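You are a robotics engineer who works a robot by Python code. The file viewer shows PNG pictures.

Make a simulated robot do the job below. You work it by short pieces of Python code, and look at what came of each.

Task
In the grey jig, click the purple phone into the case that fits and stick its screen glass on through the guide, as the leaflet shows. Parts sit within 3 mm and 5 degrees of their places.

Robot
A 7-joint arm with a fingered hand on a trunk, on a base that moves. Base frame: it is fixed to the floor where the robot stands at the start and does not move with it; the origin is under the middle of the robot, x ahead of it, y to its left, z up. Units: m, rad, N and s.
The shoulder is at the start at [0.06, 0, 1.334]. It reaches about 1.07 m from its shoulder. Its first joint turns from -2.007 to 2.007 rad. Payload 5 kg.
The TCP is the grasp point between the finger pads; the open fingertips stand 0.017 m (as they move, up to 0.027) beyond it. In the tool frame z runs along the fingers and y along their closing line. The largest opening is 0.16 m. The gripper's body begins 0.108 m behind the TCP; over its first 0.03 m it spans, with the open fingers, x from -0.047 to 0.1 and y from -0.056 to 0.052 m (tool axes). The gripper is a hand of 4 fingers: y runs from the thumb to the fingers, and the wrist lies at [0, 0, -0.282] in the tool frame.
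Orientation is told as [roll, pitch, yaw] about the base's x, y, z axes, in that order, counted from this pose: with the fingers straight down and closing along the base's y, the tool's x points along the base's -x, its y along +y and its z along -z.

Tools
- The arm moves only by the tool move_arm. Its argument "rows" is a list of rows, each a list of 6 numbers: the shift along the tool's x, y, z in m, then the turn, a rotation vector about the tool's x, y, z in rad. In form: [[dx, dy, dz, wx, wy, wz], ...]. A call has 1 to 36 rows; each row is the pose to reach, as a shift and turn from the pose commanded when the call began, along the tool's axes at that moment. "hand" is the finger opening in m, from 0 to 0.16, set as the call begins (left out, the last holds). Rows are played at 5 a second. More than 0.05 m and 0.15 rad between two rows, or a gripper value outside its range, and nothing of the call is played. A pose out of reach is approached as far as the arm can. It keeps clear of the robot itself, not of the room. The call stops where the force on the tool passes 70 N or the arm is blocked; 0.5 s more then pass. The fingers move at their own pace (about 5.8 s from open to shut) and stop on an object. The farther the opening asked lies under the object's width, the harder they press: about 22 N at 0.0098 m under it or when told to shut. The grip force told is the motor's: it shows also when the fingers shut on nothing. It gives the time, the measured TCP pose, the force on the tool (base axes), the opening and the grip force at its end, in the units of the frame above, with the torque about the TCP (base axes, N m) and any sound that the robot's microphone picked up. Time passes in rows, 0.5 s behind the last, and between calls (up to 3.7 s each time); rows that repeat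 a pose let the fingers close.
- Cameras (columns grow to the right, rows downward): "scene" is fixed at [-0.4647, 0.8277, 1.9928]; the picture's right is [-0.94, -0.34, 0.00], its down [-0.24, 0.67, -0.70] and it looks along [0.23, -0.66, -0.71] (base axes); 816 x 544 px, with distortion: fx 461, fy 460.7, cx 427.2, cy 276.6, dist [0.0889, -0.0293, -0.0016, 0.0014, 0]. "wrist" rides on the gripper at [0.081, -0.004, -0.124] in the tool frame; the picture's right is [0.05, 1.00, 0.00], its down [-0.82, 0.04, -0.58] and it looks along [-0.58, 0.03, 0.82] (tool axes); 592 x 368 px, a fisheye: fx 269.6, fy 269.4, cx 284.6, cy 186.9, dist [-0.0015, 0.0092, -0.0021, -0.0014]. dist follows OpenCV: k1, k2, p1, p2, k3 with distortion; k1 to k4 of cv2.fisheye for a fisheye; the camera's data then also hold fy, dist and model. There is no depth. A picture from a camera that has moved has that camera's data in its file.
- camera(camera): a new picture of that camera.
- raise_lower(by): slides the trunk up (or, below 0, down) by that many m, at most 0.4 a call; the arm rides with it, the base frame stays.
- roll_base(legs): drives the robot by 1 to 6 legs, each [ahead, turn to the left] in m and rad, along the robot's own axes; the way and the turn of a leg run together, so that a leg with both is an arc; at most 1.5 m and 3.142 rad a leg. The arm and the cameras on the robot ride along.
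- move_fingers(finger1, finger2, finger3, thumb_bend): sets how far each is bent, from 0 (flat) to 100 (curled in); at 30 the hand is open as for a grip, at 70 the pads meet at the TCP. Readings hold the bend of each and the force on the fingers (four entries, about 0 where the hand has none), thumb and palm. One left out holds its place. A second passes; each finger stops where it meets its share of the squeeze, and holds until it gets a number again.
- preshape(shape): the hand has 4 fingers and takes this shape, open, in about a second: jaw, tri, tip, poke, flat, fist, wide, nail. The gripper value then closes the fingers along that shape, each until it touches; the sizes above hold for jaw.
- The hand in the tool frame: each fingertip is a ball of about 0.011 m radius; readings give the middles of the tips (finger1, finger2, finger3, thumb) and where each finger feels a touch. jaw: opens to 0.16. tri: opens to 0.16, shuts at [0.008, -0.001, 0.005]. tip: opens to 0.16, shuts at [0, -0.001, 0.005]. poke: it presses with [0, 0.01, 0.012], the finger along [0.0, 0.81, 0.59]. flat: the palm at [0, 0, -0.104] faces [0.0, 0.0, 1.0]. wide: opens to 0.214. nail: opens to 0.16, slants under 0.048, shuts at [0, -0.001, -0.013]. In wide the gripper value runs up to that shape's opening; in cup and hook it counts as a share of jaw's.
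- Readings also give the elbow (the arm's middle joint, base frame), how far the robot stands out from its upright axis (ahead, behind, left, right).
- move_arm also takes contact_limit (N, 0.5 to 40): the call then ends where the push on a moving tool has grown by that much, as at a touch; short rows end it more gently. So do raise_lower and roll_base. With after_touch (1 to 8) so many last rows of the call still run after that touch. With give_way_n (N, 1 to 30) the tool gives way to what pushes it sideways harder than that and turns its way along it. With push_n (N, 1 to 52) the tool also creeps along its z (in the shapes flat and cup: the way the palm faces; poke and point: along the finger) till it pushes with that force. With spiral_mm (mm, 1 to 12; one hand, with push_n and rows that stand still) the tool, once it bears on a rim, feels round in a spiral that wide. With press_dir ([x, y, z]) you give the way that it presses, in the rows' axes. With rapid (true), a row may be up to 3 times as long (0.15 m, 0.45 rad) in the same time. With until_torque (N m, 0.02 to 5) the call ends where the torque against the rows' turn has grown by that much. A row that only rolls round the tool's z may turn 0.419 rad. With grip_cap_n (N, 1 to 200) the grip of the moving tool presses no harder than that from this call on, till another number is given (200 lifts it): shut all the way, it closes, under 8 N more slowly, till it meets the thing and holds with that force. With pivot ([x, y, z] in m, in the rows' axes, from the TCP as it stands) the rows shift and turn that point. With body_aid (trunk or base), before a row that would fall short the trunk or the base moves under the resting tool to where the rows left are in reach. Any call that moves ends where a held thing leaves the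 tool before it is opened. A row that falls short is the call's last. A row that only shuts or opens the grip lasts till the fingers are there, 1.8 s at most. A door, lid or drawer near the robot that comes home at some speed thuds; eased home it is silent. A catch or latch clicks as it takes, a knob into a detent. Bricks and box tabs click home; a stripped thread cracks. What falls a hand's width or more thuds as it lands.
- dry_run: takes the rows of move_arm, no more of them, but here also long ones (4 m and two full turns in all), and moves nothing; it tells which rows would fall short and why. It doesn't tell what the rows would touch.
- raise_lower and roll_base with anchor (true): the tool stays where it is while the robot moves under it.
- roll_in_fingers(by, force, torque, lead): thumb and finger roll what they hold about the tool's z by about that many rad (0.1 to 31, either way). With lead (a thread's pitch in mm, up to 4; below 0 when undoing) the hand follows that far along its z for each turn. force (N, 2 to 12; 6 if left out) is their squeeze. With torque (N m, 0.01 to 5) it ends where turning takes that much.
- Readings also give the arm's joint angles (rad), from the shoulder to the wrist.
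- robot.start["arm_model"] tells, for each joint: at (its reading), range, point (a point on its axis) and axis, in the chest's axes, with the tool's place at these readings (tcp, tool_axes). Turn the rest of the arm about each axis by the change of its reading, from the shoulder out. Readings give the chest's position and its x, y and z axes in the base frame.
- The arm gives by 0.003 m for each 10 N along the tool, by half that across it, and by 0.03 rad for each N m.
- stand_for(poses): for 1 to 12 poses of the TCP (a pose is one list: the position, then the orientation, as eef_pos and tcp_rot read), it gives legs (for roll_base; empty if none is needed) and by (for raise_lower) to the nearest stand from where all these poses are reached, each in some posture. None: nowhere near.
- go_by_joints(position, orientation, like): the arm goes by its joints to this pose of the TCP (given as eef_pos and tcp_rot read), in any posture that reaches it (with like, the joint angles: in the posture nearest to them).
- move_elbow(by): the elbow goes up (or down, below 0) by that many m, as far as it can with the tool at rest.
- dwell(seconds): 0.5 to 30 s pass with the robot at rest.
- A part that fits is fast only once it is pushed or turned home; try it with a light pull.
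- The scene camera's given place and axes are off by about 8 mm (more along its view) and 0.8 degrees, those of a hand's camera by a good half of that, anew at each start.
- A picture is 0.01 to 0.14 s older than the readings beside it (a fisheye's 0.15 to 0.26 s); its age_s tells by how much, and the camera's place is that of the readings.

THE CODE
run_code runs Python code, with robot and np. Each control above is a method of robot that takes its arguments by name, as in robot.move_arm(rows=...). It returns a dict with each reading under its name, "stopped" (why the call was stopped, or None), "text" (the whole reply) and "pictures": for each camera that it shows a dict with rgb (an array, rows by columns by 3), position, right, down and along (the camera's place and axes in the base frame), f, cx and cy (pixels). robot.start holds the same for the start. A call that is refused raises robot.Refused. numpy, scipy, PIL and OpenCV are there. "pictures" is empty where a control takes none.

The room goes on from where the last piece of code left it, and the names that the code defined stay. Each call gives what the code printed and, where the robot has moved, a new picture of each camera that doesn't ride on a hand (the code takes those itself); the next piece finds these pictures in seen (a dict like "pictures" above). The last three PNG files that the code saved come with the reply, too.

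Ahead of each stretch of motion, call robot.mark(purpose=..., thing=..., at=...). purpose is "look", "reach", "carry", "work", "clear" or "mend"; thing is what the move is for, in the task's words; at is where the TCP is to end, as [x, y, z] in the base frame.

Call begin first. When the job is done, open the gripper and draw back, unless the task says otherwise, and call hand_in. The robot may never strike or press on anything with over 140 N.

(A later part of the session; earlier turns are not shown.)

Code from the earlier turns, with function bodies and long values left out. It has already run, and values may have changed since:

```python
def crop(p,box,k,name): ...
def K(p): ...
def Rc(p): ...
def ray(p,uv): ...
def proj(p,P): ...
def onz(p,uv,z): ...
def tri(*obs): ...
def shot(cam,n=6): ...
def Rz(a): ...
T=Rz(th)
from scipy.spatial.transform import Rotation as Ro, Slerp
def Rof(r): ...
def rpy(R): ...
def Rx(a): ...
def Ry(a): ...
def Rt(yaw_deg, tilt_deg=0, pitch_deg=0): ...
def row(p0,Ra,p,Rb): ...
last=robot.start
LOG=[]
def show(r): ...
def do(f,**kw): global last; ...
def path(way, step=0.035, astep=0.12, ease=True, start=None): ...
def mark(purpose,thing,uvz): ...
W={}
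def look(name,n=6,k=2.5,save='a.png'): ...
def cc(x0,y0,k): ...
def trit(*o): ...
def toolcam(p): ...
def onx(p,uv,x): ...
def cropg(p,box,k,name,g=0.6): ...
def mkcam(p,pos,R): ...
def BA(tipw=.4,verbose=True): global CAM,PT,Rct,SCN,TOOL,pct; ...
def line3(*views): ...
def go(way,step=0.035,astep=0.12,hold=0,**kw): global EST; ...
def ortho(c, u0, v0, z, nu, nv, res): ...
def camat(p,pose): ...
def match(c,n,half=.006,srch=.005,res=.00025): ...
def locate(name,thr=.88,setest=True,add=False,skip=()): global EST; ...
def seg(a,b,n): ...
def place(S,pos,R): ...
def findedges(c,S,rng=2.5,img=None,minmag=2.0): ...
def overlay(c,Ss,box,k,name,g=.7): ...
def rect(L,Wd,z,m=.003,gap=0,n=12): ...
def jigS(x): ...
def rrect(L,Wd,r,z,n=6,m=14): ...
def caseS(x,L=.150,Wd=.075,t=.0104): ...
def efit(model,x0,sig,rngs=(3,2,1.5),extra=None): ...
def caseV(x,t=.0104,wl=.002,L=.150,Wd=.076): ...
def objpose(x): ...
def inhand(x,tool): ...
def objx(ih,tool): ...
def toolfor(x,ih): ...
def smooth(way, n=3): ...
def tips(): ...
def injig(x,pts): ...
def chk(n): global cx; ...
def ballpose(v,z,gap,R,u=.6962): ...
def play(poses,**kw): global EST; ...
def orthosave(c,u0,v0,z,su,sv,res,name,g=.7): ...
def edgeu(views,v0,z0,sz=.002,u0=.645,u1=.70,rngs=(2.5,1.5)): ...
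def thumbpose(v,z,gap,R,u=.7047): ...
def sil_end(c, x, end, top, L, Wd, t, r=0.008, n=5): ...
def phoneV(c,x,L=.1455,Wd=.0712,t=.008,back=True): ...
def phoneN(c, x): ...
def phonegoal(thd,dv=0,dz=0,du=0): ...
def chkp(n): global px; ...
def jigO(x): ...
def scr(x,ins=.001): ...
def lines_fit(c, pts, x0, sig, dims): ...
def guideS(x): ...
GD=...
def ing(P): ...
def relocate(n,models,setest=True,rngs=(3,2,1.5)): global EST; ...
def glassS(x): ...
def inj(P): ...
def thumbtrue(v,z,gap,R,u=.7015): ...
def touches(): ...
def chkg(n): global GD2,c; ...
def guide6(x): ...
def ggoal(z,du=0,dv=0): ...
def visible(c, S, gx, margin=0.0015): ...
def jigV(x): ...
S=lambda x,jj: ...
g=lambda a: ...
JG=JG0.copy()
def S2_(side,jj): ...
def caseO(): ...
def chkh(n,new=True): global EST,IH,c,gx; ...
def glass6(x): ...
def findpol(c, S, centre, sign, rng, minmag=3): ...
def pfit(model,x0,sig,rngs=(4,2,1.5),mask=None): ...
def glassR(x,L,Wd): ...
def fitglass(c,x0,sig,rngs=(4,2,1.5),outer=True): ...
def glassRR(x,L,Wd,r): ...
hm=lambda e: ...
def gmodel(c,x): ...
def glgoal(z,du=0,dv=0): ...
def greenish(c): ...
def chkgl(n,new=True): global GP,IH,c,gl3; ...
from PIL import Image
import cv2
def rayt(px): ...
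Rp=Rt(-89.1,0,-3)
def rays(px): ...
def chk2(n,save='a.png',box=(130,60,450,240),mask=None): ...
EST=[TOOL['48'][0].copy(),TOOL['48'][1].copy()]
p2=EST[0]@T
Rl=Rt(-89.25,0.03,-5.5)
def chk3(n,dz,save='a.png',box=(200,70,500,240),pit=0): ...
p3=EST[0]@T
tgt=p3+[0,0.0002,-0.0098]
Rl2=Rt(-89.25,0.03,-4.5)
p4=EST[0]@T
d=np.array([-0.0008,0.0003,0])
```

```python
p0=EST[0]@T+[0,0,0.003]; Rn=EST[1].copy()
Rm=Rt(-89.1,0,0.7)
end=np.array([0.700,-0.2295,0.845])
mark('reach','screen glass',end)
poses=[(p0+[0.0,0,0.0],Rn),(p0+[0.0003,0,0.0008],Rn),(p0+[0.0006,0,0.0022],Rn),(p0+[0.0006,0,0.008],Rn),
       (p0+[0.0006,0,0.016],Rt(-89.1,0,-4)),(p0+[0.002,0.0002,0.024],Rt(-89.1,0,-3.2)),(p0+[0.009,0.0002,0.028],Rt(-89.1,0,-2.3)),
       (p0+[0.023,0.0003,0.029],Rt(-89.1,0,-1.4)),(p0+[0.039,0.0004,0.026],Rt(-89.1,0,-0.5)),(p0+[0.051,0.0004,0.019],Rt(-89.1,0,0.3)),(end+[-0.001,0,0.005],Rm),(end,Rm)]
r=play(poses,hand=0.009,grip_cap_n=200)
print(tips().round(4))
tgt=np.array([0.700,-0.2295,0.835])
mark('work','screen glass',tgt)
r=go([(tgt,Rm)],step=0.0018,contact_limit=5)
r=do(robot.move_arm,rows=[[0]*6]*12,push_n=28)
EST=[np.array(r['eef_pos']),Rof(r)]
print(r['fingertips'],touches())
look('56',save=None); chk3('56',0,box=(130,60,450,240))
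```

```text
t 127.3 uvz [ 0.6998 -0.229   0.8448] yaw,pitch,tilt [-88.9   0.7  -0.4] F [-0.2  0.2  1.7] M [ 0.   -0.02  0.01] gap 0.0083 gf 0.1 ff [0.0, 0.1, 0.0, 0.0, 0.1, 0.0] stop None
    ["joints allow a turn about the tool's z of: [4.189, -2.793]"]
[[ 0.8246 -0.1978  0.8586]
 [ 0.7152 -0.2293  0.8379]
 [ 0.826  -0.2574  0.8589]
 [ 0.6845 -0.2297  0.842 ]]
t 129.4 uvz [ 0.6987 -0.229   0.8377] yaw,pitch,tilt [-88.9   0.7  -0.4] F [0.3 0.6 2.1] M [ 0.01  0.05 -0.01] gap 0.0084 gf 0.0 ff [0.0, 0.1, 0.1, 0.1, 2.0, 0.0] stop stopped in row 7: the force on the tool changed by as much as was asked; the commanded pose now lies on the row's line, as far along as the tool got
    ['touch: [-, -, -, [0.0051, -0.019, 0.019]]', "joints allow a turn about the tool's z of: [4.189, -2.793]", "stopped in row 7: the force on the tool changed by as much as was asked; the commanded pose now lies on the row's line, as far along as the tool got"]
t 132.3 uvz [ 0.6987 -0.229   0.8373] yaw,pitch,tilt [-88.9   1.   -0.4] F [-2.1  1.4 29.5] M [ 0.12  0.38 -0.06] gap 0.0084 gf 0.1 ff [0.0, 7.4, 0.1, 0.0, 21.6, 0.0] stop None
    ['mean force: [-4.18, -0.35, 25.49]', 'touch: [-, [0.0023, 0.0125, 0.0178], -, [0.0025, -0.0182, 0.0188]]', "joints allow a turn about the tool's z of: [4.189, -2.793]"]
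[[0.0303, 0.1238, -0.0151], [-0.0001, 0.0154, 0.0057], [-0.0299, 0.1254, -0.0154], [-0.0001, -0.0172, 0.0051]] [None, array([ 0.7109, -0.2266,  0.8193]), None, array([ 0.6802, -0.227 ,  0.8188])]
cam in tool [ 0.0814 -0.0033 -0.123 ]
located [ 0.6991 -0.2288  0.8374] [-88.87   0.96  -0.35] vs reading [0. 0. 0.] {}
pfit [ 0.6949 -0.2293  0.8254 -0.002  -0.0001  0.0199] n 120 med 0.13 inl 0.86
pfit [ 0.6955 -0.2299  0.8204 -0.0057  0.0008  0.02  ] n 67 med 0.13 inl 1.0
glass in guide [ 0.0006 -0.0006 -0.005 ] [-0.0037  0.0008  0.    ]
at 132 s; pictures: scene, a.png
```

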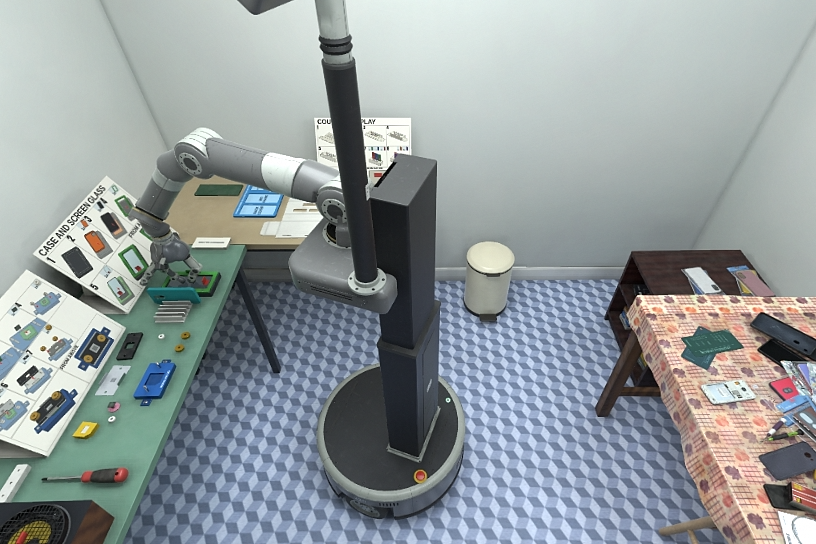

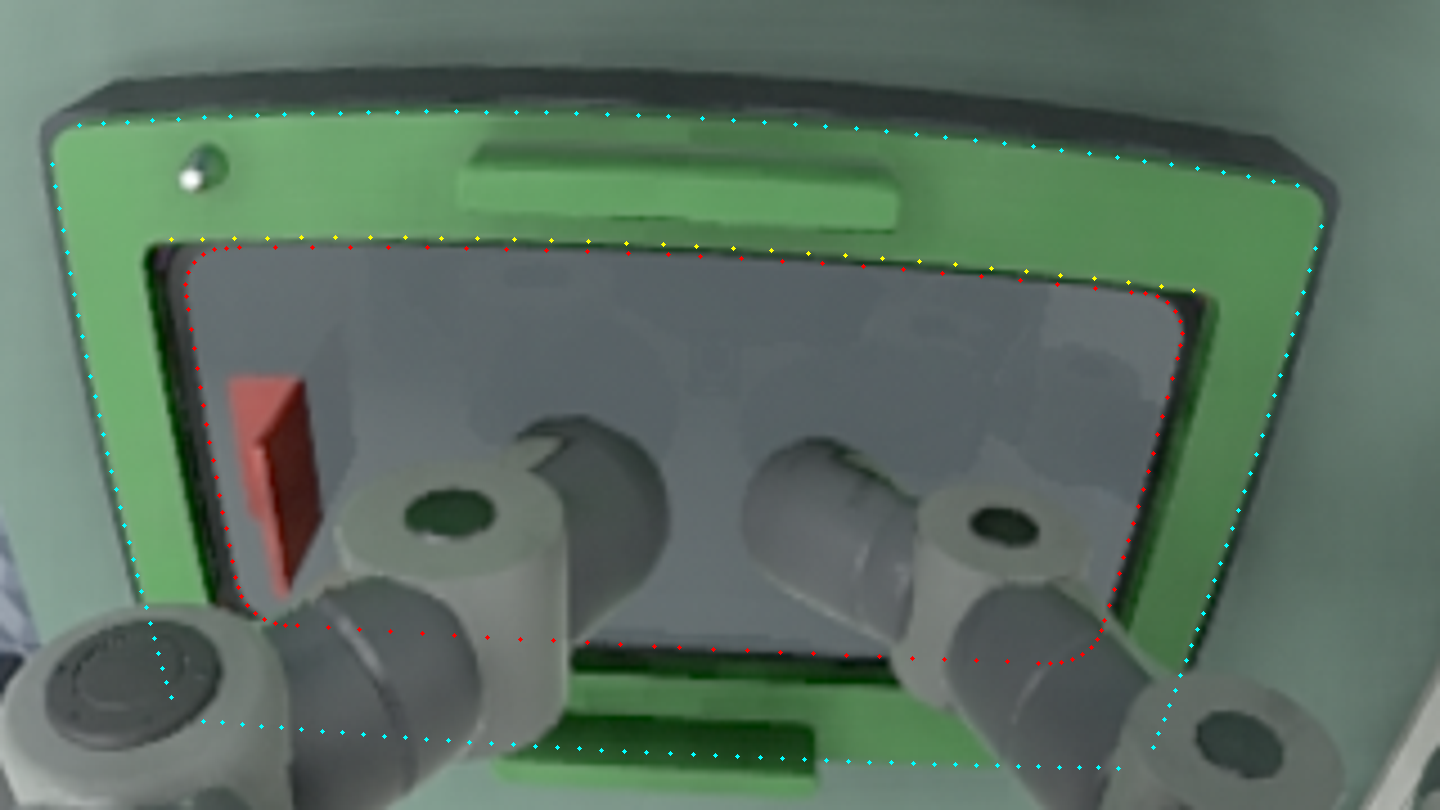

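```python
mark('work','screen glass',[0.711,-0.229,0.8375])
rows=[[0,0.012*min(1,(i+1)/9),-0.004,0.008*min(1,(i+1)/3),0,0] for i in range(12)]
r=do(robot.move_arm,rows=rows,hand=0.058,push_n=16)
EST=[np.array(r['eef_pos']),Rof(r)]
print(r['fingertips'],touches())
look('57',save=None); chk3('57',0,box=(130,60,450,240))
```

```text
t 135.2 uvz [ 0.7102 -0.2307  0.8366] yaw,pitch,tilt [-88.7   0.3  -0.5] F [-4.6  0.7 16.5] M [ 0.12 -0.5   0.  ] gap 0.0596 gf 0.1 ff [0.1, 15.6, 0.0, 0.0, 1.2, 0.0] stop None
    ['mean force: [-4.02, -0.86, 18.52]', 'touch: [-, [0.0033, 0.0402, 0.0186], -, [0.0066, -0.0478, 0.0192]]', "joints allow a turn about the tool's z of: [4.189, -2.618]", 'heard: pop']
[[0.0303, 0.1238, -0.0151], [-0.0004, 0.0414, 0.0064], [-0.03, 0.1238, -0.0152], [-0.0003, -0.0428, 0.0054]] [None, array([ 0.7502, -0.2267,  0.8177]), None, array([ 0.6622, -0.2254,  0.8176])]
cam in tool [ 0.0819 -0.0028 -0.1243]
located [ 0.7108 -0.2302  0.8373] [-88.77   0.3   -0.44] vs reading [0. 0. 0.] {}
pfit [ 0.696  -0.2305  0.8253 -0.0021 -0.0006  0.0185] n 112 med 0.15 inl 0.82
pfit [ 0.696  -0.2311  0.8202 -0.0039  0.0049  0.0181] n 58 med 0.12 inl 1.0
glass in guide [-0.     -0.0006 -0.0051] [-0.0018  0.0055 -0.0003]
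at 135 s; pictures: scene, a.png
```

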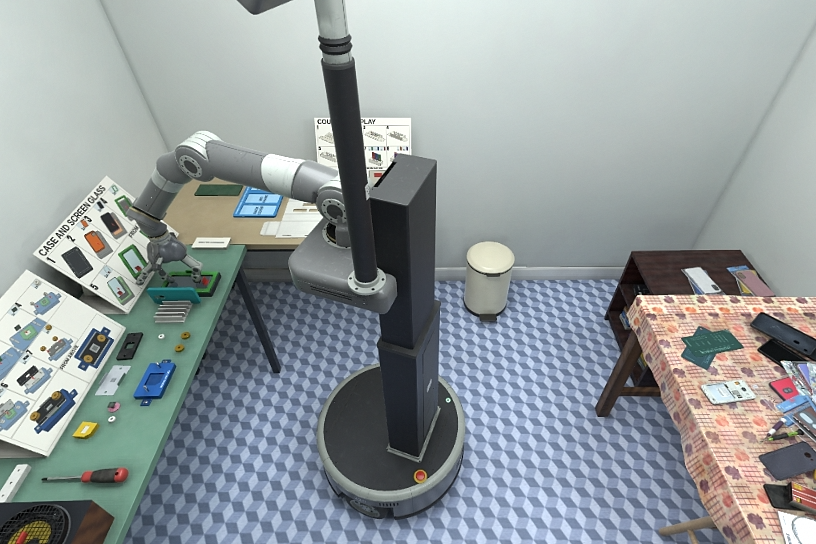

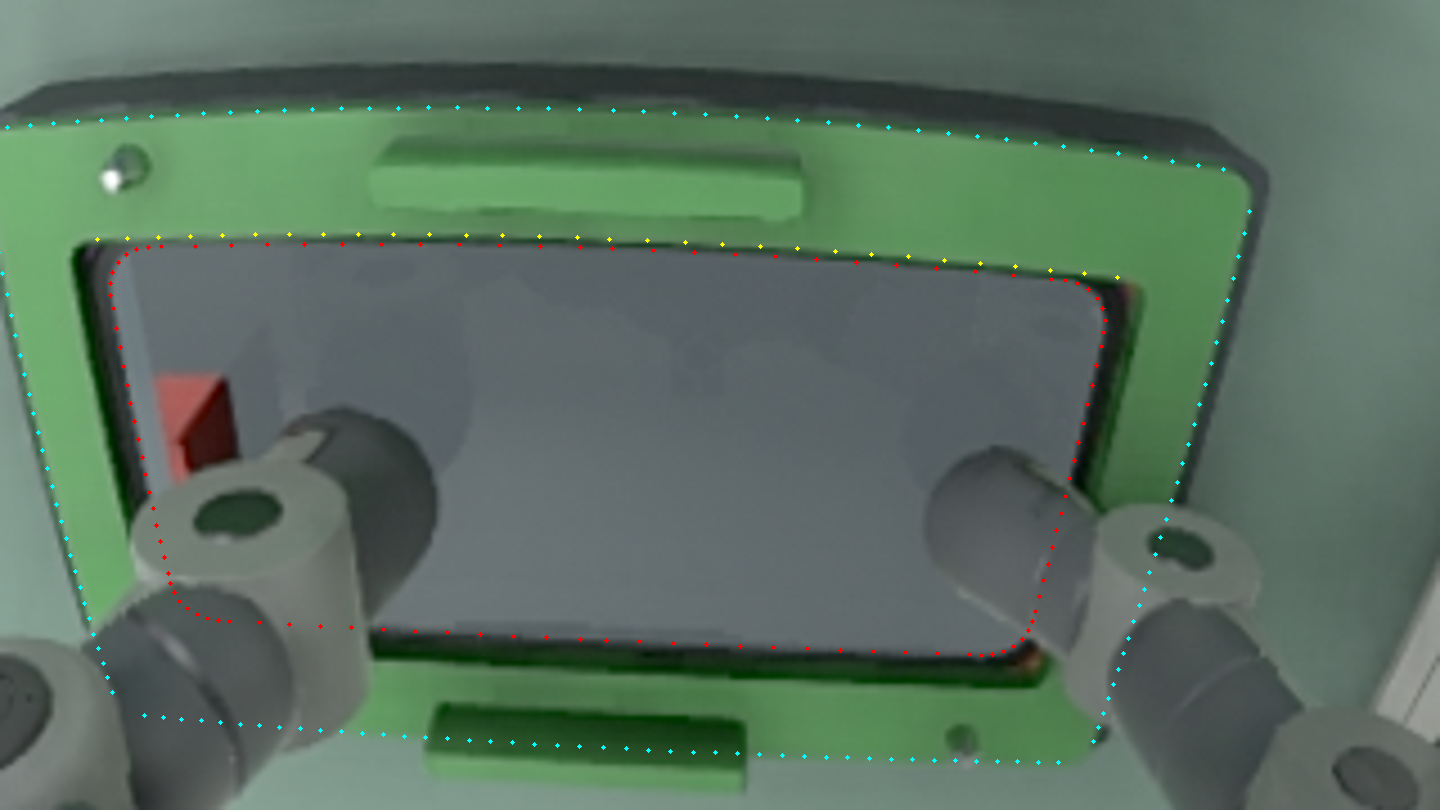

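```python
print(last['text']); print({k:v for k,v in last.items() if k not in('text','pictures')}.keys())
print([q for q in LOG if 'heard' in q['text']][0]['text'])
cropg(W['57'],(120,70,280,230),8,'a.png',.5); cropg(W['57'],(290,70,450,240),8,'b.png',.5)
print(robot.start['text'])
```

```text
time_s: 135.2
eef_pos: [0.7465, 0.0189, 0.8366]
tcp_rot: [-0.006, -0.009, -1.209]
contact_force: [-4.6, -0.9, 16.5]
mean force: [-4.02, -0.86, 18.52]
moment: [0.28, -0.43, 0.0]
finger_gap: 0.0596
grasp_force: 0.1
shape: tip
bend: [2.0, 55.0, 2.0, 56.0]
finger forces: [0.1, 15.6, 0.0, 0.0, 1.2, 0.0]
fingertips: [[0.0303, 0.1238, -0.0151], [-0.0004, 0.0414, 0.0064], [-0.03, 0.1238, -0.0152], [-0.0003, -0.0428, 0.0054]]
touch: [-, [0.0033, 0.0402, 0.0186], -, [0.0066, -0.0478, 0.0192]]
joint angles: [-0.04, 1.37, -0.014, 1.0, -0.229, 0.904, -0.571]
elbow: [0.4471, 0.0145, 1.3713]
joints allow a turn about the tool's z of: [4.189, -2.618]
trunk travel left (down, up): [-0.942, 0.048]
robot x, y, heading: [-0.0013, 0.001, 0.003]
stands out: [0.891, 0.302, 0.345, 0.345]
chest position: [-0.0033, 0.0004, 1.3339]
chest axes: [[1.0, -0.0001, 0.0017], [0.0001, 1.0, 0.0001], [-0.0017, -0.0001, 1.0]]
heard: pop
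dict_keys(['stopped', 'time_s', 'eef_pos', 'tcp_rot', 'contact_force', 'mean force', 'moment', 'finger_gap', 'grasp_force', 'shape', 'bend', 'finger forces', 'fingertips', 'touch', 'joint angles', 'elbow', "joints allow a turn about the tool's z of", 'trunk travel left (down, up)', 'robot x, y, heading', 'stands out', 'chest position', 'chest axes', 'heard'])
time_s: 61.7
eef_pos: [0.7534, -0.0444, 0.8361]
tcp_rot: [-0.005, -0.004, 0.363]
contact_force: [-2.5, -2.6, 19.4]
mean force: [-1.79, -1.59, 16.06]
moment: [1.12, 0.47, 0.21]
finger_gap: 0.1003
grasp_force: 0.0
shape: jaw
bend: [45.0, 45.0, 45.0, 45.0]
finger forces: [6.4, 6.4, 6.7, 0.0, 0.1, 0.0]
fingertips: [[0.0303, 0.0612, 0.006], [-0.0004, 0.0616, 0.0054], [-0.0301, 0.0612, 0.0069], [0.0001, -0.0623, 0.0045]]
touch: [[0.0318, 0.0637, 0.0179], [0.0005, 0.0635, 0.0182], [-0.0291, 0.0645, 0.0175], -]
joint angles: [0.19, 1.401, 0.267, 0.967, -0.623, 0.944, -2.065]
elbow: [0.4435, -0.0641, 1.3596]
joints allow a turn about the tool's z of: [5.76, -1.047]
trunk travel left (down, up): [-0.942, 0.048]
robot x, y, heading: [-0.0012, 0.001, 0.003]
stands out: [0.809, 0.302, 0.345, 0.345]
chest position: [-0.0019, 0.0001, 1.3335]
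chest axes: [[1.0, 0.0, 0.0014], [0.0, 1.0, 0.0001], [-0.0014, -0.0001, 1.0]]
heard: snap
time_s: 0.0
eef_pos: [0.388, -0.3376, 1.0351]
tcp_rot: [-0.001, 0.0, 0.002]
contact_force: [-0.1, -0.6, 0.3]
moment: [0.02, 0.02, 0.01]
finger_gap: 0.1601
grasp_force: 0.0
shape: jaw
bend: [30.0, 30.0, 30.0, 30.0]
finger forces: [0.0, 0.1, 0.0, 0.1, 0.0, 0.0]
fingertips: [[0.0291, 0.09, 0.007], [-0.0007, 0.0902, 0.0065], [-0.03, 0.0902, 0.0074], [0.0, -0.0917, 0.0044]]
joint angles: [0.976, 0.579, 0.206, 2.053, -0.382, 0.616, -2.337]
elbow: [0.2041, -0.1968, 1.6381]
trunk travel left (down, up): [-0.943, 0.047]
robot x, y, heading: [-0.0012, 0.001, 0.003]
stands out: [0.456, 0.302, 0.345, 0.446]
chest position: [0.0016, 0.0006, 1.3334]
chest axes: [[1.0, 0.0, 0.0], [0.0, 1.0, 0.0001], [0.0, -0.0001, 1.0]]
at 135 s; pictures: a.png, b.png
```

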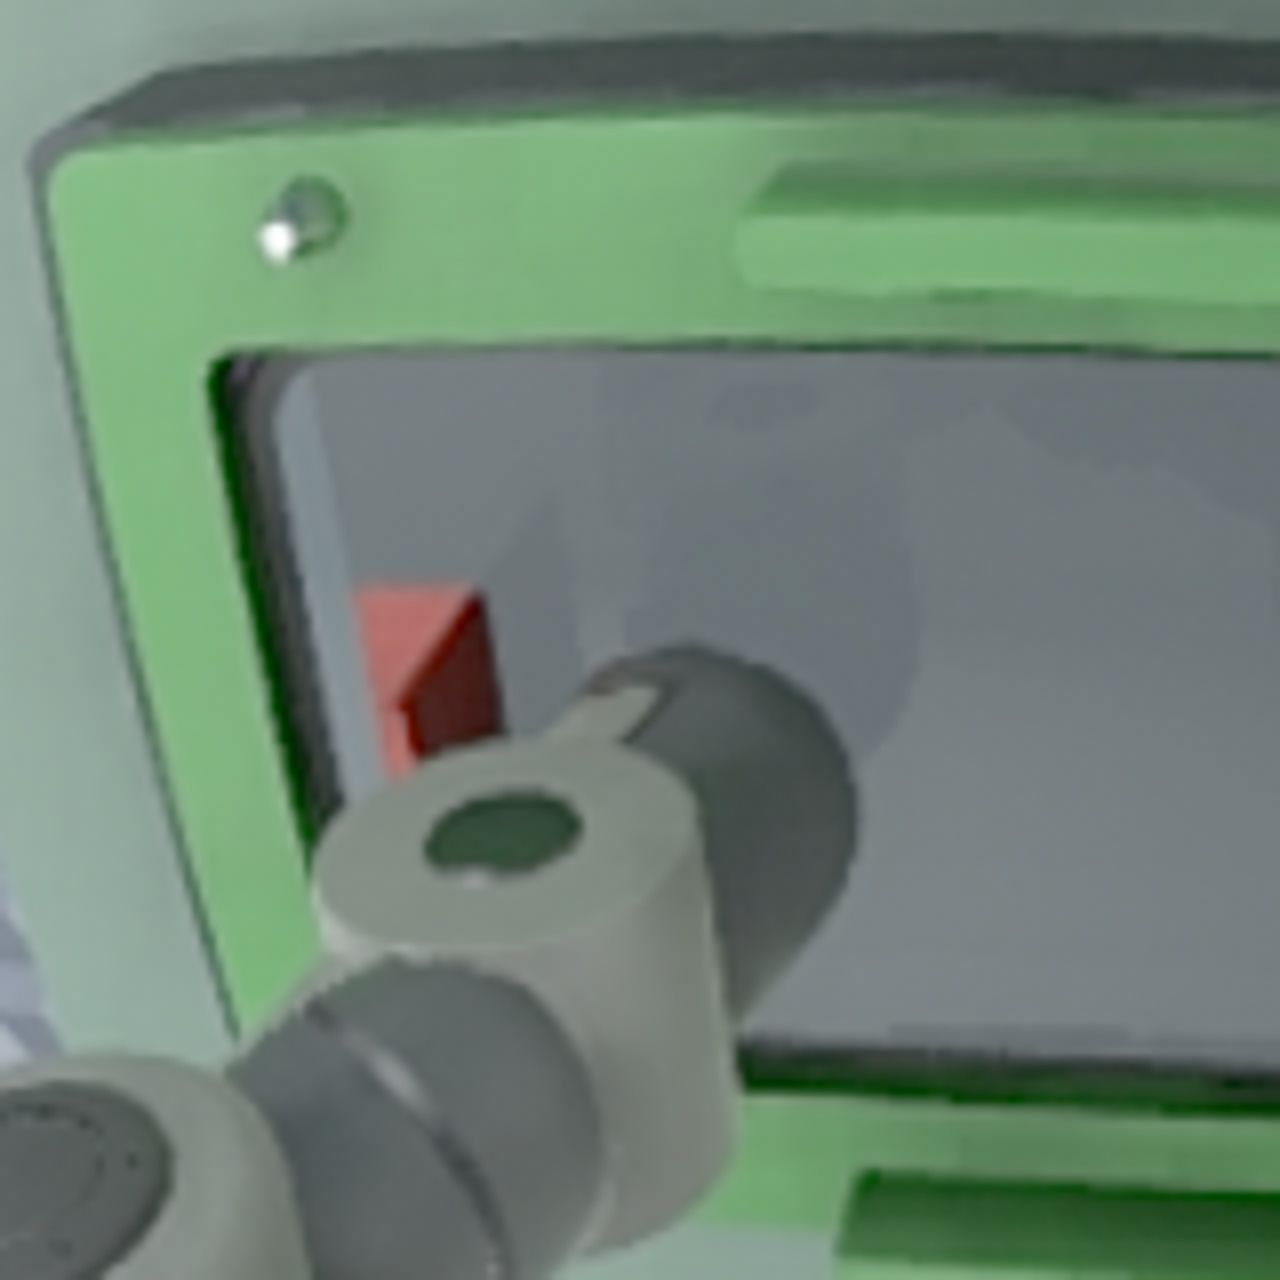

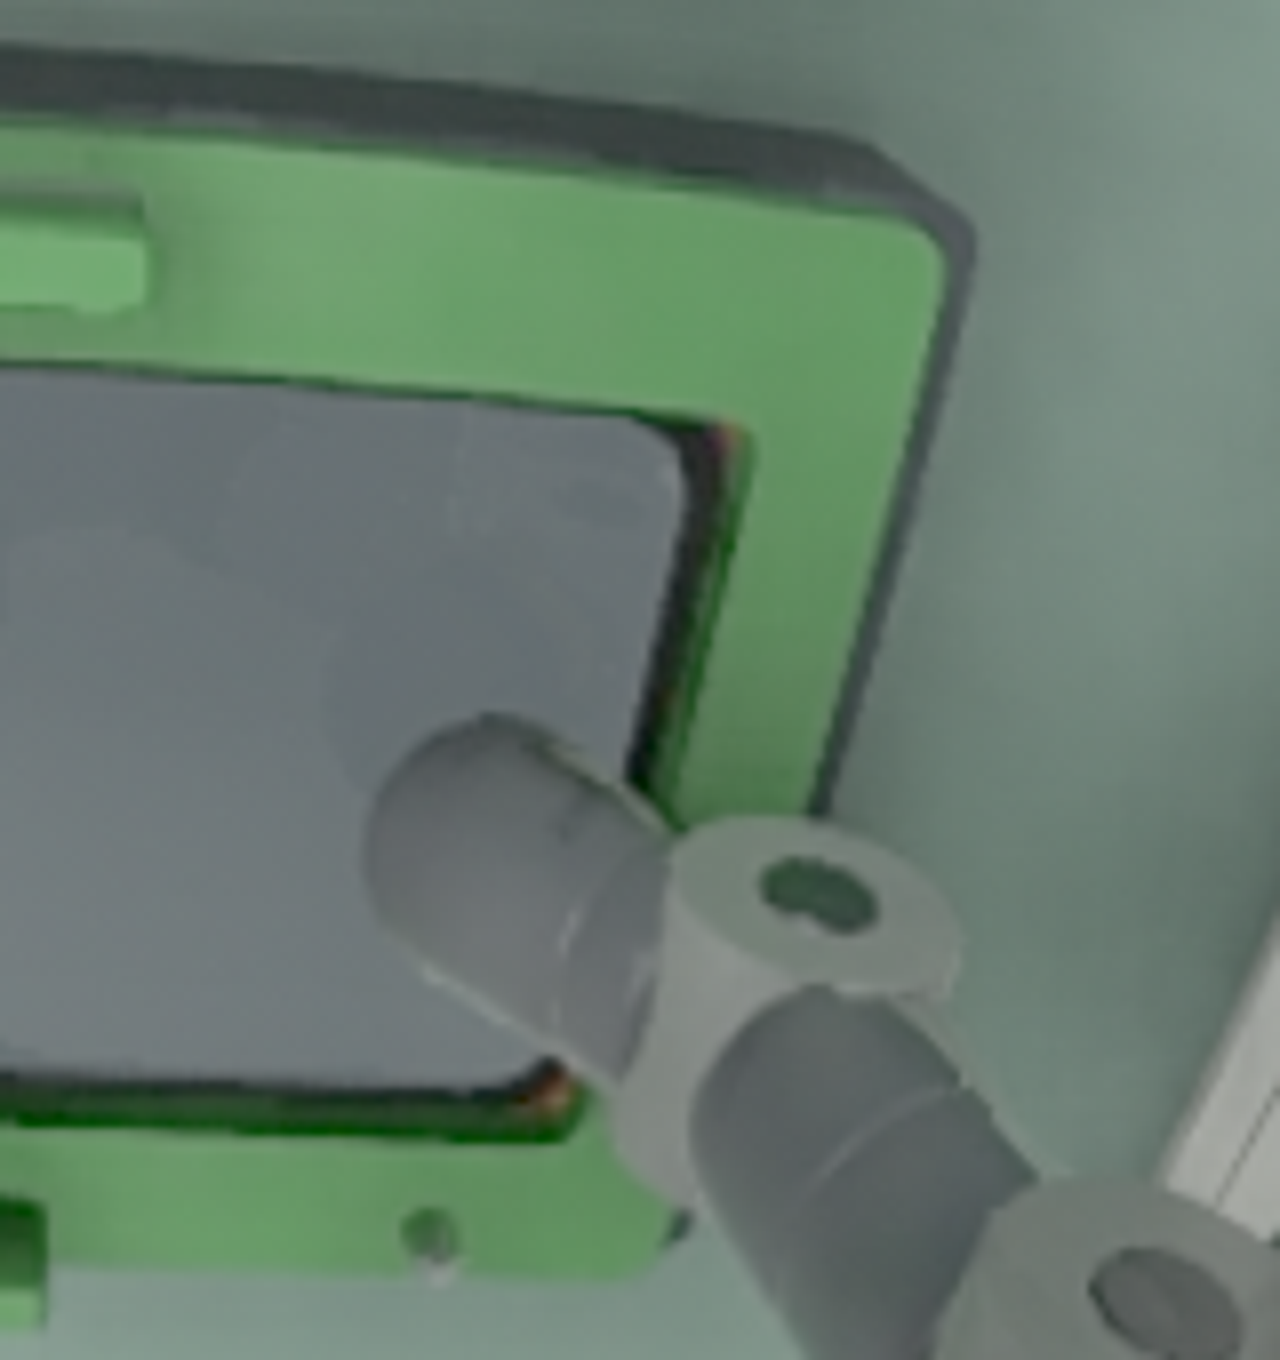

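```python
EST=[T@np.array([0.711,-0.2300,0.8318]),Rt(-89.1,0,1.15)]
end=np.array([0.706,-0.2300,0.842])
mark('mend','purple phone',[0.706,-0.230,0.837])
poses=[([0.711,-0.230,0.841],Rt(-89.1,0,1.1)),([0.7105,-0.230,0.844],Rt(-89.1,0,1.0))]+[([0.7105-0.0045*(i+1)/7,-0.230,0.844-0.002*(i+1)/7],Rm) for i in range(7)]
r=play(poses,hand=0.009)
look('58',save=None); chk3('58',0,box=(130,60,450,240),save='b.png')
r=go([([0.706,-0.230,0.835],Rm)],step=0.0018,contact_limit=5)
r=do(robot.move_arm,rows=[[0]*6]*10,push_n=25)
EST=[np.array(r['eef_pos']),Rof(r)]
print(r['fingertips'],touches())
look('59',save=None); chk3('59',0,box=(130,60,450,240))
```

```text
t 137.2 uvz [ 0.7066 -0.2304  0.8406] yaw,pitch,tilt [-88.8   1.   -0.3] F [-0.1  0.3  0.5] M [-0.03  0.01  0.  ] gap 0.0081 gf 0.1 ff [0.1, 0.0, 0.0, 0.0, 0.1, 0.1] stop None
    ["joints allow a turn about the tool's z of: [4.189, -2.793]", 'heard: snap']
cam in tool [ 0.083  -0.0039 -0.1229]
located [ 0.7066 -0.2294  0.8406] [-88.79   1.    -0.26] vs reading [0. 0. 0.] {}
pfit [ 0.6956 -0.2303  0.8262 -0.0013 -0.0002  0.0199] n 121 med 0.14 inl 0.88
pfit [ 0.6957 -0.2309  0.8214 -0.0049 -0.0032  0.0223] n 66 med 0.12 inl 0.98
glass in guide [ 0.0001 -0.0006 -0.0048] [-0.0036 -0.0031  0.0024]
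t 138.7 uvz [ 0.7062 -0.2301  0.8385] yaw,pitch,tilt [-88.8   1.   -0.3] F [1.  0.3 1. ] M [-0.04  0.01 -0.01] gap 0.0098 gf 0.0 ff [0.1, 0.4, 0.0, 0.1, 0.1, 0.1] stop stopped in row 5: the force on the tool changed by as much as was asked; the commanded pose now lies on the row's line, as far along as the tool got
    ['touch: [-, [0.0063, 0.0127, 0.0183], -, -]', "joints allow a turn about the tool's z of: [4.189, -2.793]", "stopped in row 5: the force on the tool changed by as much as was asked; the commanded pose now lies on the row's line, as far along as the tool got"]
t 140.8 uvz [ 0.7066 -0.2302  0.8386] yaw,pitch,tilt [-88.8   0.8  -0.5] F [-3.5  1.7 24. ] M [ 0.07  0.41 -0.01] gap 0.0072 gf 0.0 ff [0.1, 4.9, 0.1, 0.0, 18.8, 0.0] stop None
    ['mean force: [-2.76, 0.26, 22.13]', 'touch: [-, [0.0021, 0.0126, 0.0189], -, [0.0027, -0.019, 0.0192]]', "joints allow a turn about the tool's z of: [4.189, -2.793]"]
[[0.0299, 0.1251, -0.0146], [0.0003, 0.0143, 0.0068], [-0.03, 0.1238, -0.0152], [0.0, -0.0171, 0.0041]] [None, array([ 0.7188, -0.228 ,  0.8195]), None, array([ 0.6872, -0.228 ,  0.8197])]
cam in tool [ 0.0819 -0.0037 -0.1214]
located [ 0.7067 -0.2296  0.8378] [-88.88   0.82  -0.31] vs reading [0. 0. 0.] {}
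pfit [ 0.6951 -0.2304  0.8256 -0.0019 -0.0003  0.0204] n 121 med 0.14 inl 0.86
pfit [ 0.6953 -0.231   0.8207 -0.0058 -0.0024  0.0216] n 65 med 0.1 inl 0.98
glass in guide [ 0.0002 -0.0006 -0.0049] [-0.0039 -0.0021  0.0012]
at 141 s; pictures: scene, b.png, a.png
```

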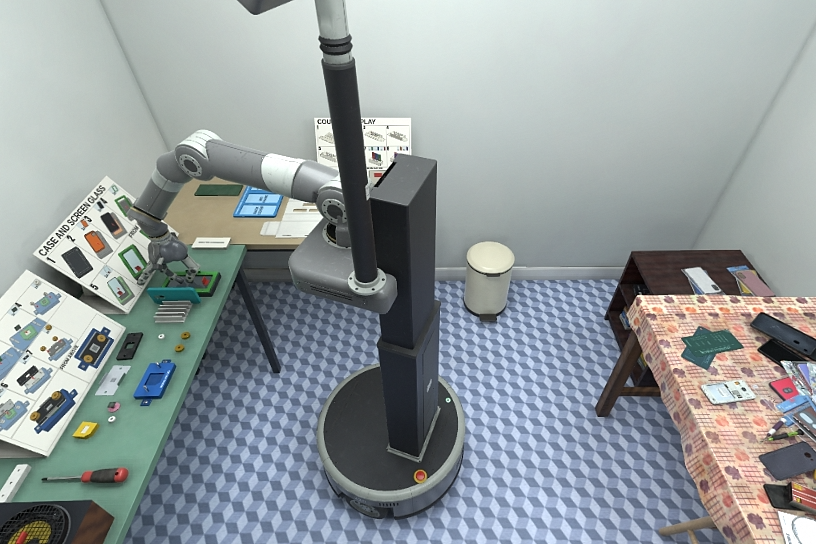

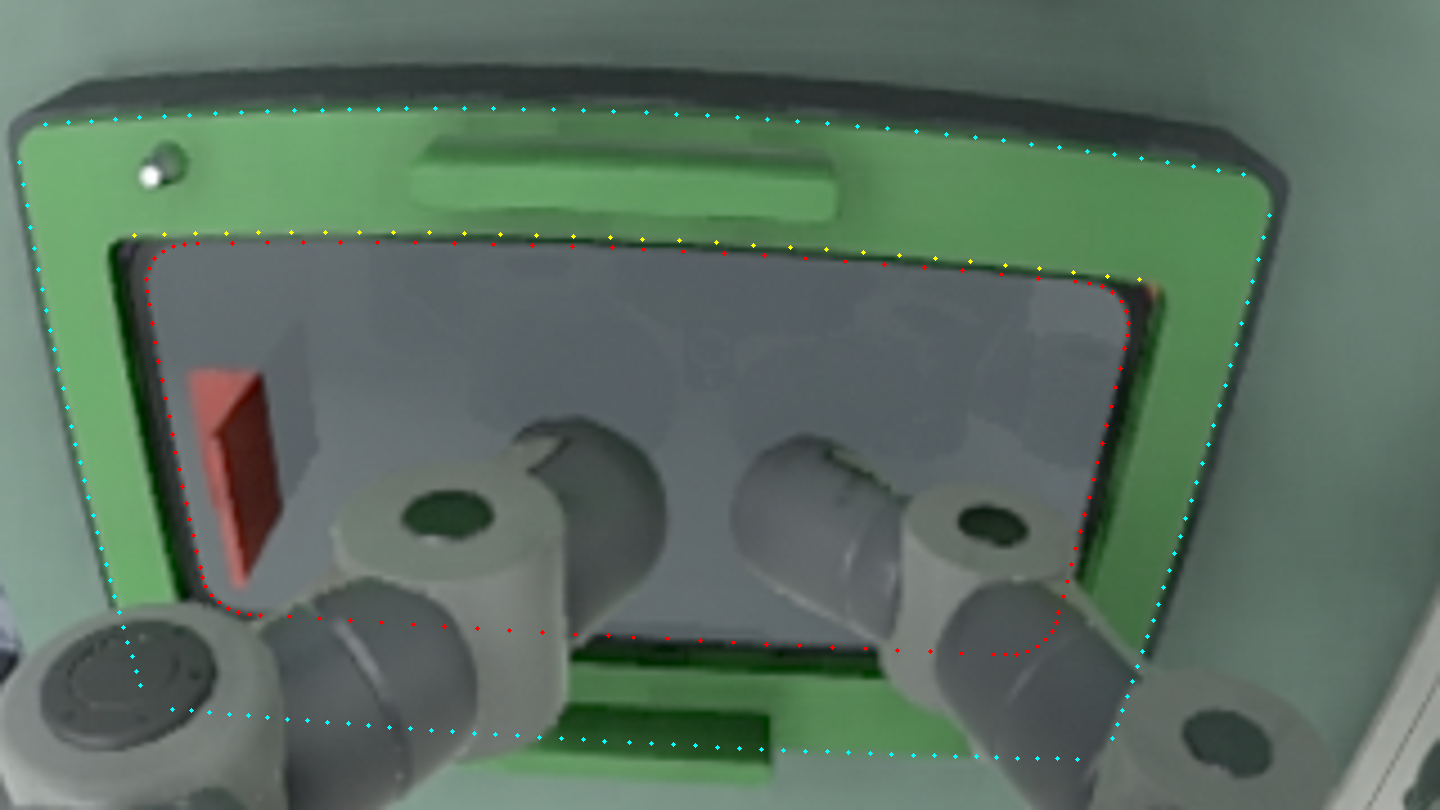

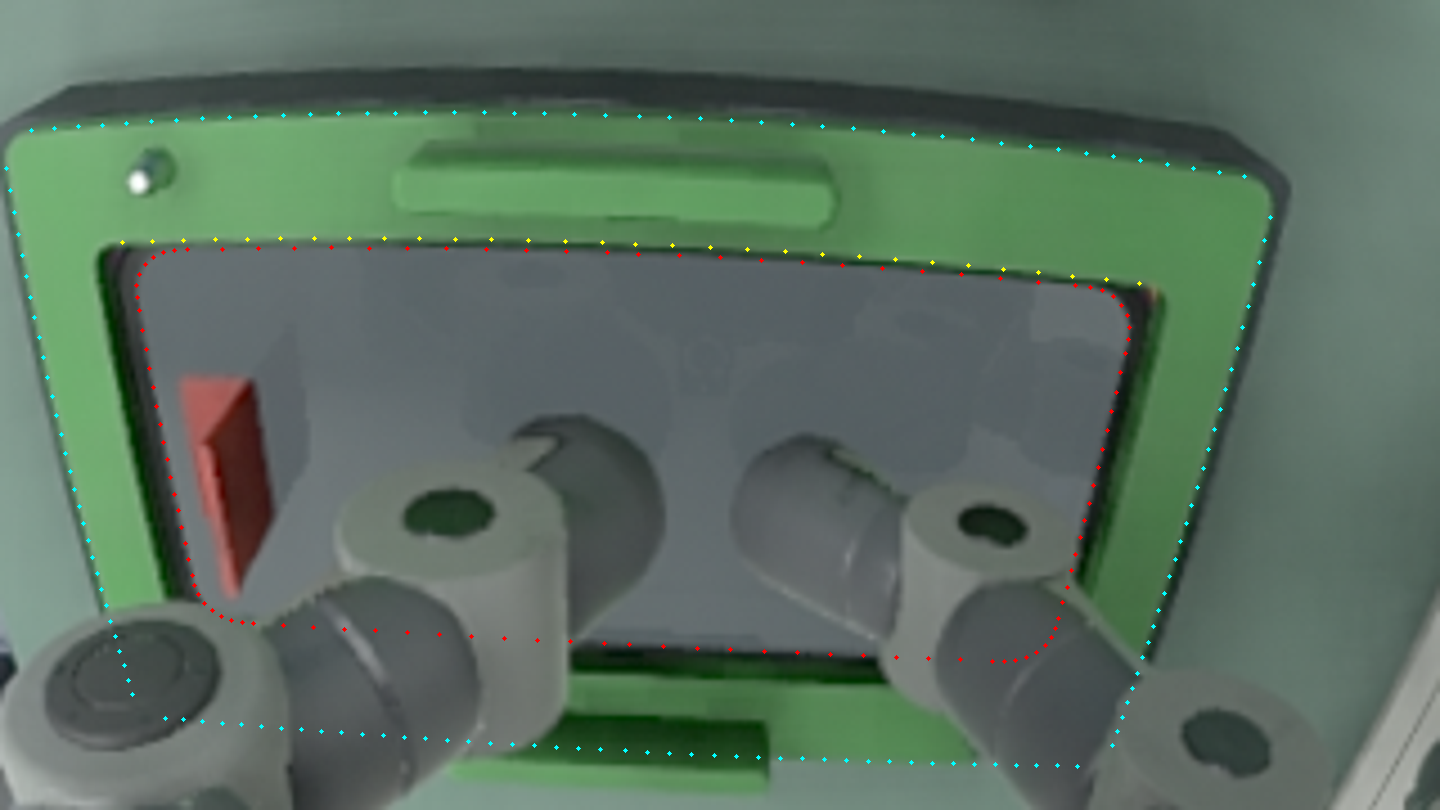

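```python
EST=[T@np.array([0.7068,-0.2298,0.8308]),Rt(-88.85,-0.3,0.9)]
end=np.array([0.6423,-0.2316,0.860])
mark('reach','tab of the screen glass',[0.6423,-0.2316,0.8415])
poses=[([0.7066,-0.2298,0.839],Rt(-88.9,-0.3,0.8)),([0.705,-0.2299,0.850],Rt(-88.9,-.2,0.3)),([0.698,-0.2301,0.861],Rt(-89,-.1,-0.5)),([0.685,-0.2305,0.868],Rt(-89.1,0,-1.4)),([0.667,-0.231,0.870],Rt(-89.1,0,-2.2)),([0.652,-0.2314,0.868],Rp),([0.644,-0.2316,0.864],Rp),(end,Rp)]
r=play(poses)
look('60',save=None); chk3('60',0); print(tips().round(4))
```

```text
t 142.8 uvz [ 0.6416 -0.2314  0.8556] yaw,pitch,tilt [-89.2  -3.3   0. ] F [0.4 0.5 0.2] M [0.02 0.02 0.01] gap 0.0082 gf 0.0 ff [0.1, 0.0, 0.0, 0.1, 0.0, 0.1] stop None
    ["joints allow a turn about the tool's z of: [4.538, -2.967]"]
cam in tool [ 0.081  -0.0045 -0.1211]
located [ 0.6414 -0.2314  0.8547] [-89.25  -3.36   0.11] vs reading [0. 0. 0.] {}
pfit [ 0.6939 -0.2307  0.8234 -0.0008  0.0026  0.0183] n 103 med 0.25 inl 0.92
pfit [ 0.694  -0.2309  0.8194 -0.0031  0.0155  0.0145] n 67 med 0.07 inl 0.99
glass in guide [ 0.0002 -0.0002 -0.0041] [-0.0022  0.0129 -0.0037]
[[ 0.766  -0.1997  0.8811]
 [ 0.6579 -0.2314  0.8543]
 [ 0.7656 -0.2597  0.8817]
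 [ 0.6259 -0.2321  0.8543]]
at 143 s; pictures: scene, a.png
```

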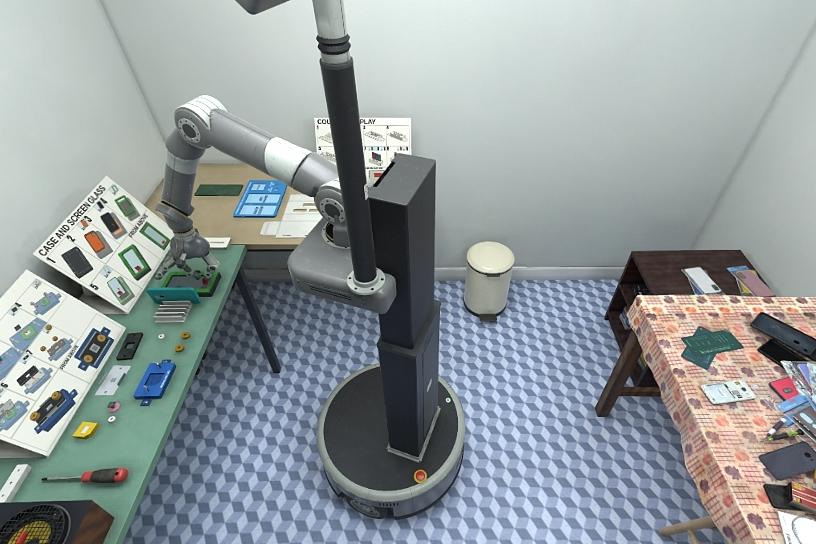

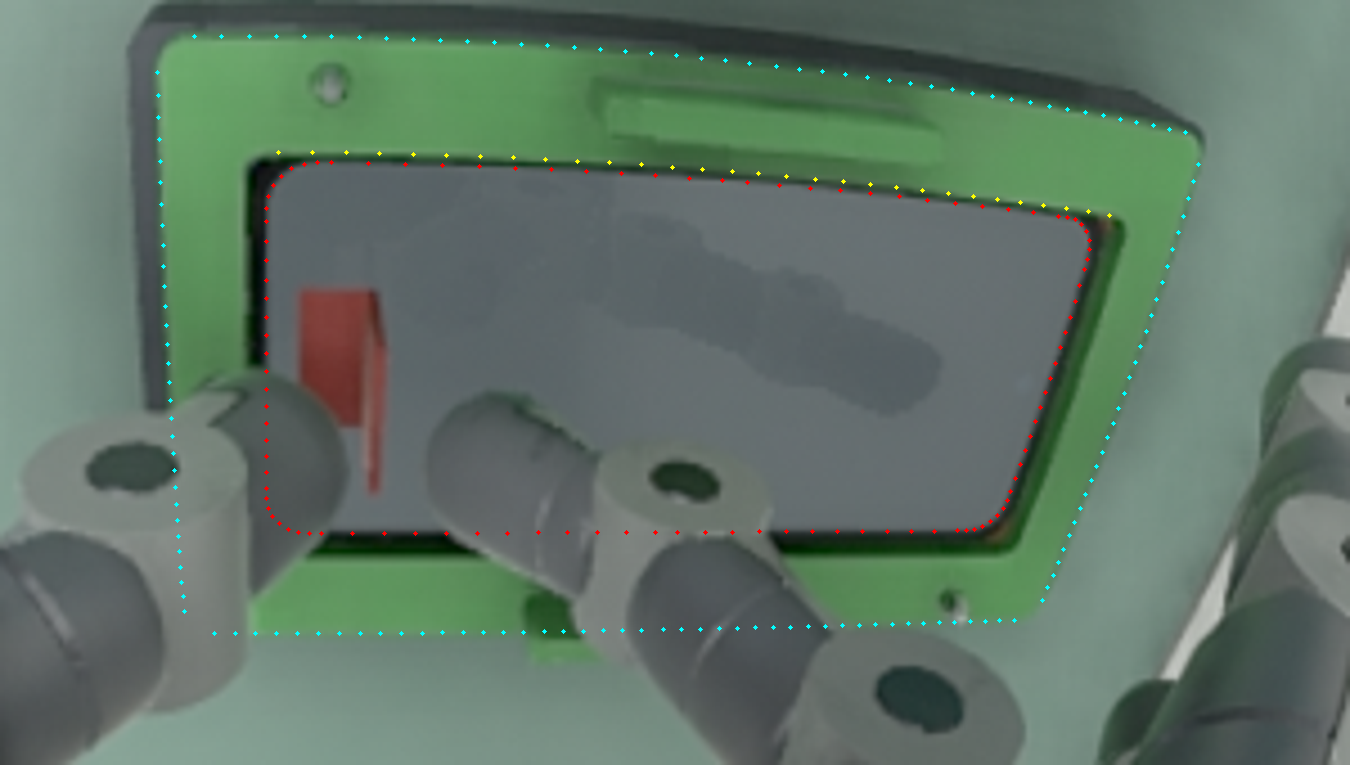

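```python
chk3('48',0,None)
EST=[T@np.array([0.6416,-0.2314,0.856]),TOOL['60'][1].copy()]; Rq=EST[1].copy()
p0=np.array([0.6418,-0.2317,0.8442])
r=go([(p0,Rq)],step=0.003,contact_limit=4)
p0=EST[0]@T
mark('work','tab of the screen glass',p0+[0,0,-0.002])
r=play([(p0+[0,0,-0.001],Rq),(p0+[0,0,-0.002],Rq)]+[(p0+[0,0,-0.0023],Rq)]*4,hand=0,grip_cap_n=6)
look('61',save=None); chk3('61',0,None)
p1=EST[0]@T
mark('work','screen glass',p1+[0,0,0.003])
r=play([(p1+[0,0,0.001],Rq),(p1+[0,0,0.002],Rq)]+[(p1+[0,0,0.003],Rq)]*5)
look('62',save=None); chk3('62',0,None)
ims=[(255*(W[n]['f32'][70:240,200:500]/255)**.6).astype(np.uint8) for n in ('61','62')]
m=np.vstack(ims); Image.fromarray(cv2.resize(m,None,fx=4,fy=4,interpolation=cv2.INTER_CUBIC)).save('b.png')
```

```text
located [ 0.6429 -0.2312  0.8588] [-89.26  -2.9    0.03] vs reading [0. 0. 0.] {}
pfit [ 0.6942 -0.2296  0.8242 -0.0024  0.0026  0.0192] n 111 med 0.25 inl 0.95
pfit [ 0.695  -0.2299  0.8198 -0.0037  0.011   0.0164] n 68 med 0.12 inl 1.0
glass in guide [ 0.0008 -0.0003 -0.0044] [-0.0013  0.0085 -0.0028]
t 144.7 uvz [ 0.6411 -0.2317  0.8445] yaw,pitch,tilt [-89.3  -3.3   0. ] F [-0.4  0.7  1.3] M [-0.02  0.04 -0.02] gap 0.0084 gf 0.0 ff [0.1, 0.1, 0.0, 0.0, 0.8, 0.0] stop stopped in row 5: the force on the tool changed by as much as was asked; the commanded pose now lies on the row's line, as far along as the tool got
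    ['touch: [-, -, -, [-0.0001, -0.0194, 0.0191]]', "joints allow a turn about the tool's z of: [4.538, -2.967]", "stopped in row 5: the force on the tool changed by as much as was asked; the commanded pose now lies on the row's line, as far along as the tool got"]
t 146.3 uvz [ 0.6407 -0.2303  0.8412] yaw,pitch,tilt [-89.3  -3.3   0. ] F [ 0.1 -0.7 -0.4] M [-0.01 -0.01  0.  ] gap 0.0001 gf 5.5 ff [0.1, 4.4, 0.0, 0.1, 4.4, 0.0] stop None
    ['mean force: [0.02, 0.06, 0.14]', 'touch: [-, [-0.0003, 0.0012, 0.0048], -, [0.0001, -0.0008, 0.0041]]', "joints allow a turn about the tool's z of: [4.538, -2.967]"]
cam in tool [ 0.0825 -0.0039 -0.1232]
located [ 0.6407 -0.2296  0.8414] [-89.26  -3.3    0.06] vs reading [0. 0. 0.] {}
pfit [ 0.6946 -0.2289  0.8258 -0.0015  0.0027  0.0189] n 92 med 0.25 inl 0.8
pfit [ 0.6939 -0.2291  0.8218 -0.0033  0.0143  0.0169] n 53 med 0.1 inl 1.0
glass in guide [-0.0007 -0.0002 -0.004 ] [-0.0018  0.0116 -0.0019]
t 147.8 uvz [ 0.6424 -0.2316  0.8447] yaw,pitch,tilt [-89.3  -3.3   0. ] F [-0.1  0.1  0.8] M [-0.01 -0.02  0.  ] gap 0.0001 gf 5.6 ff [0.1, 4.4, 0.0, 0.0, 4.3, 0.0] stop None
    ['mean force: [-0.24, 0.22, -0.23]', 'touch: [-, [0.0003, 0.0013, 0.0045], -, [0.0004, -0.0005, 0.0052]]', "joints allow a turn about the tool's z of: [4.538, -2.967]"]
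cam in tool [ 0.0819 -0.0047 -0.1218]
located [ 0.6421 -0.2311  0.8441] [-89.25  -3.29   0.07] vs reading [0. 0. 0.] {}
pfit [ 0.6954 -0.23    0.8249 -0.0014  0.0027  0.0204] n 95 med 0.23 inl 0.92
pfit [ 0.695  -0.2309  0.8221 -0.0076  0.037   0.0192] n 55 med 0.12 inl 1.0
glass in guide [-0.0004 -0.0009 -0.0028] [-0.0062  0.0343 -0.0011]
at 148 s; pictures: scene, b.png
```

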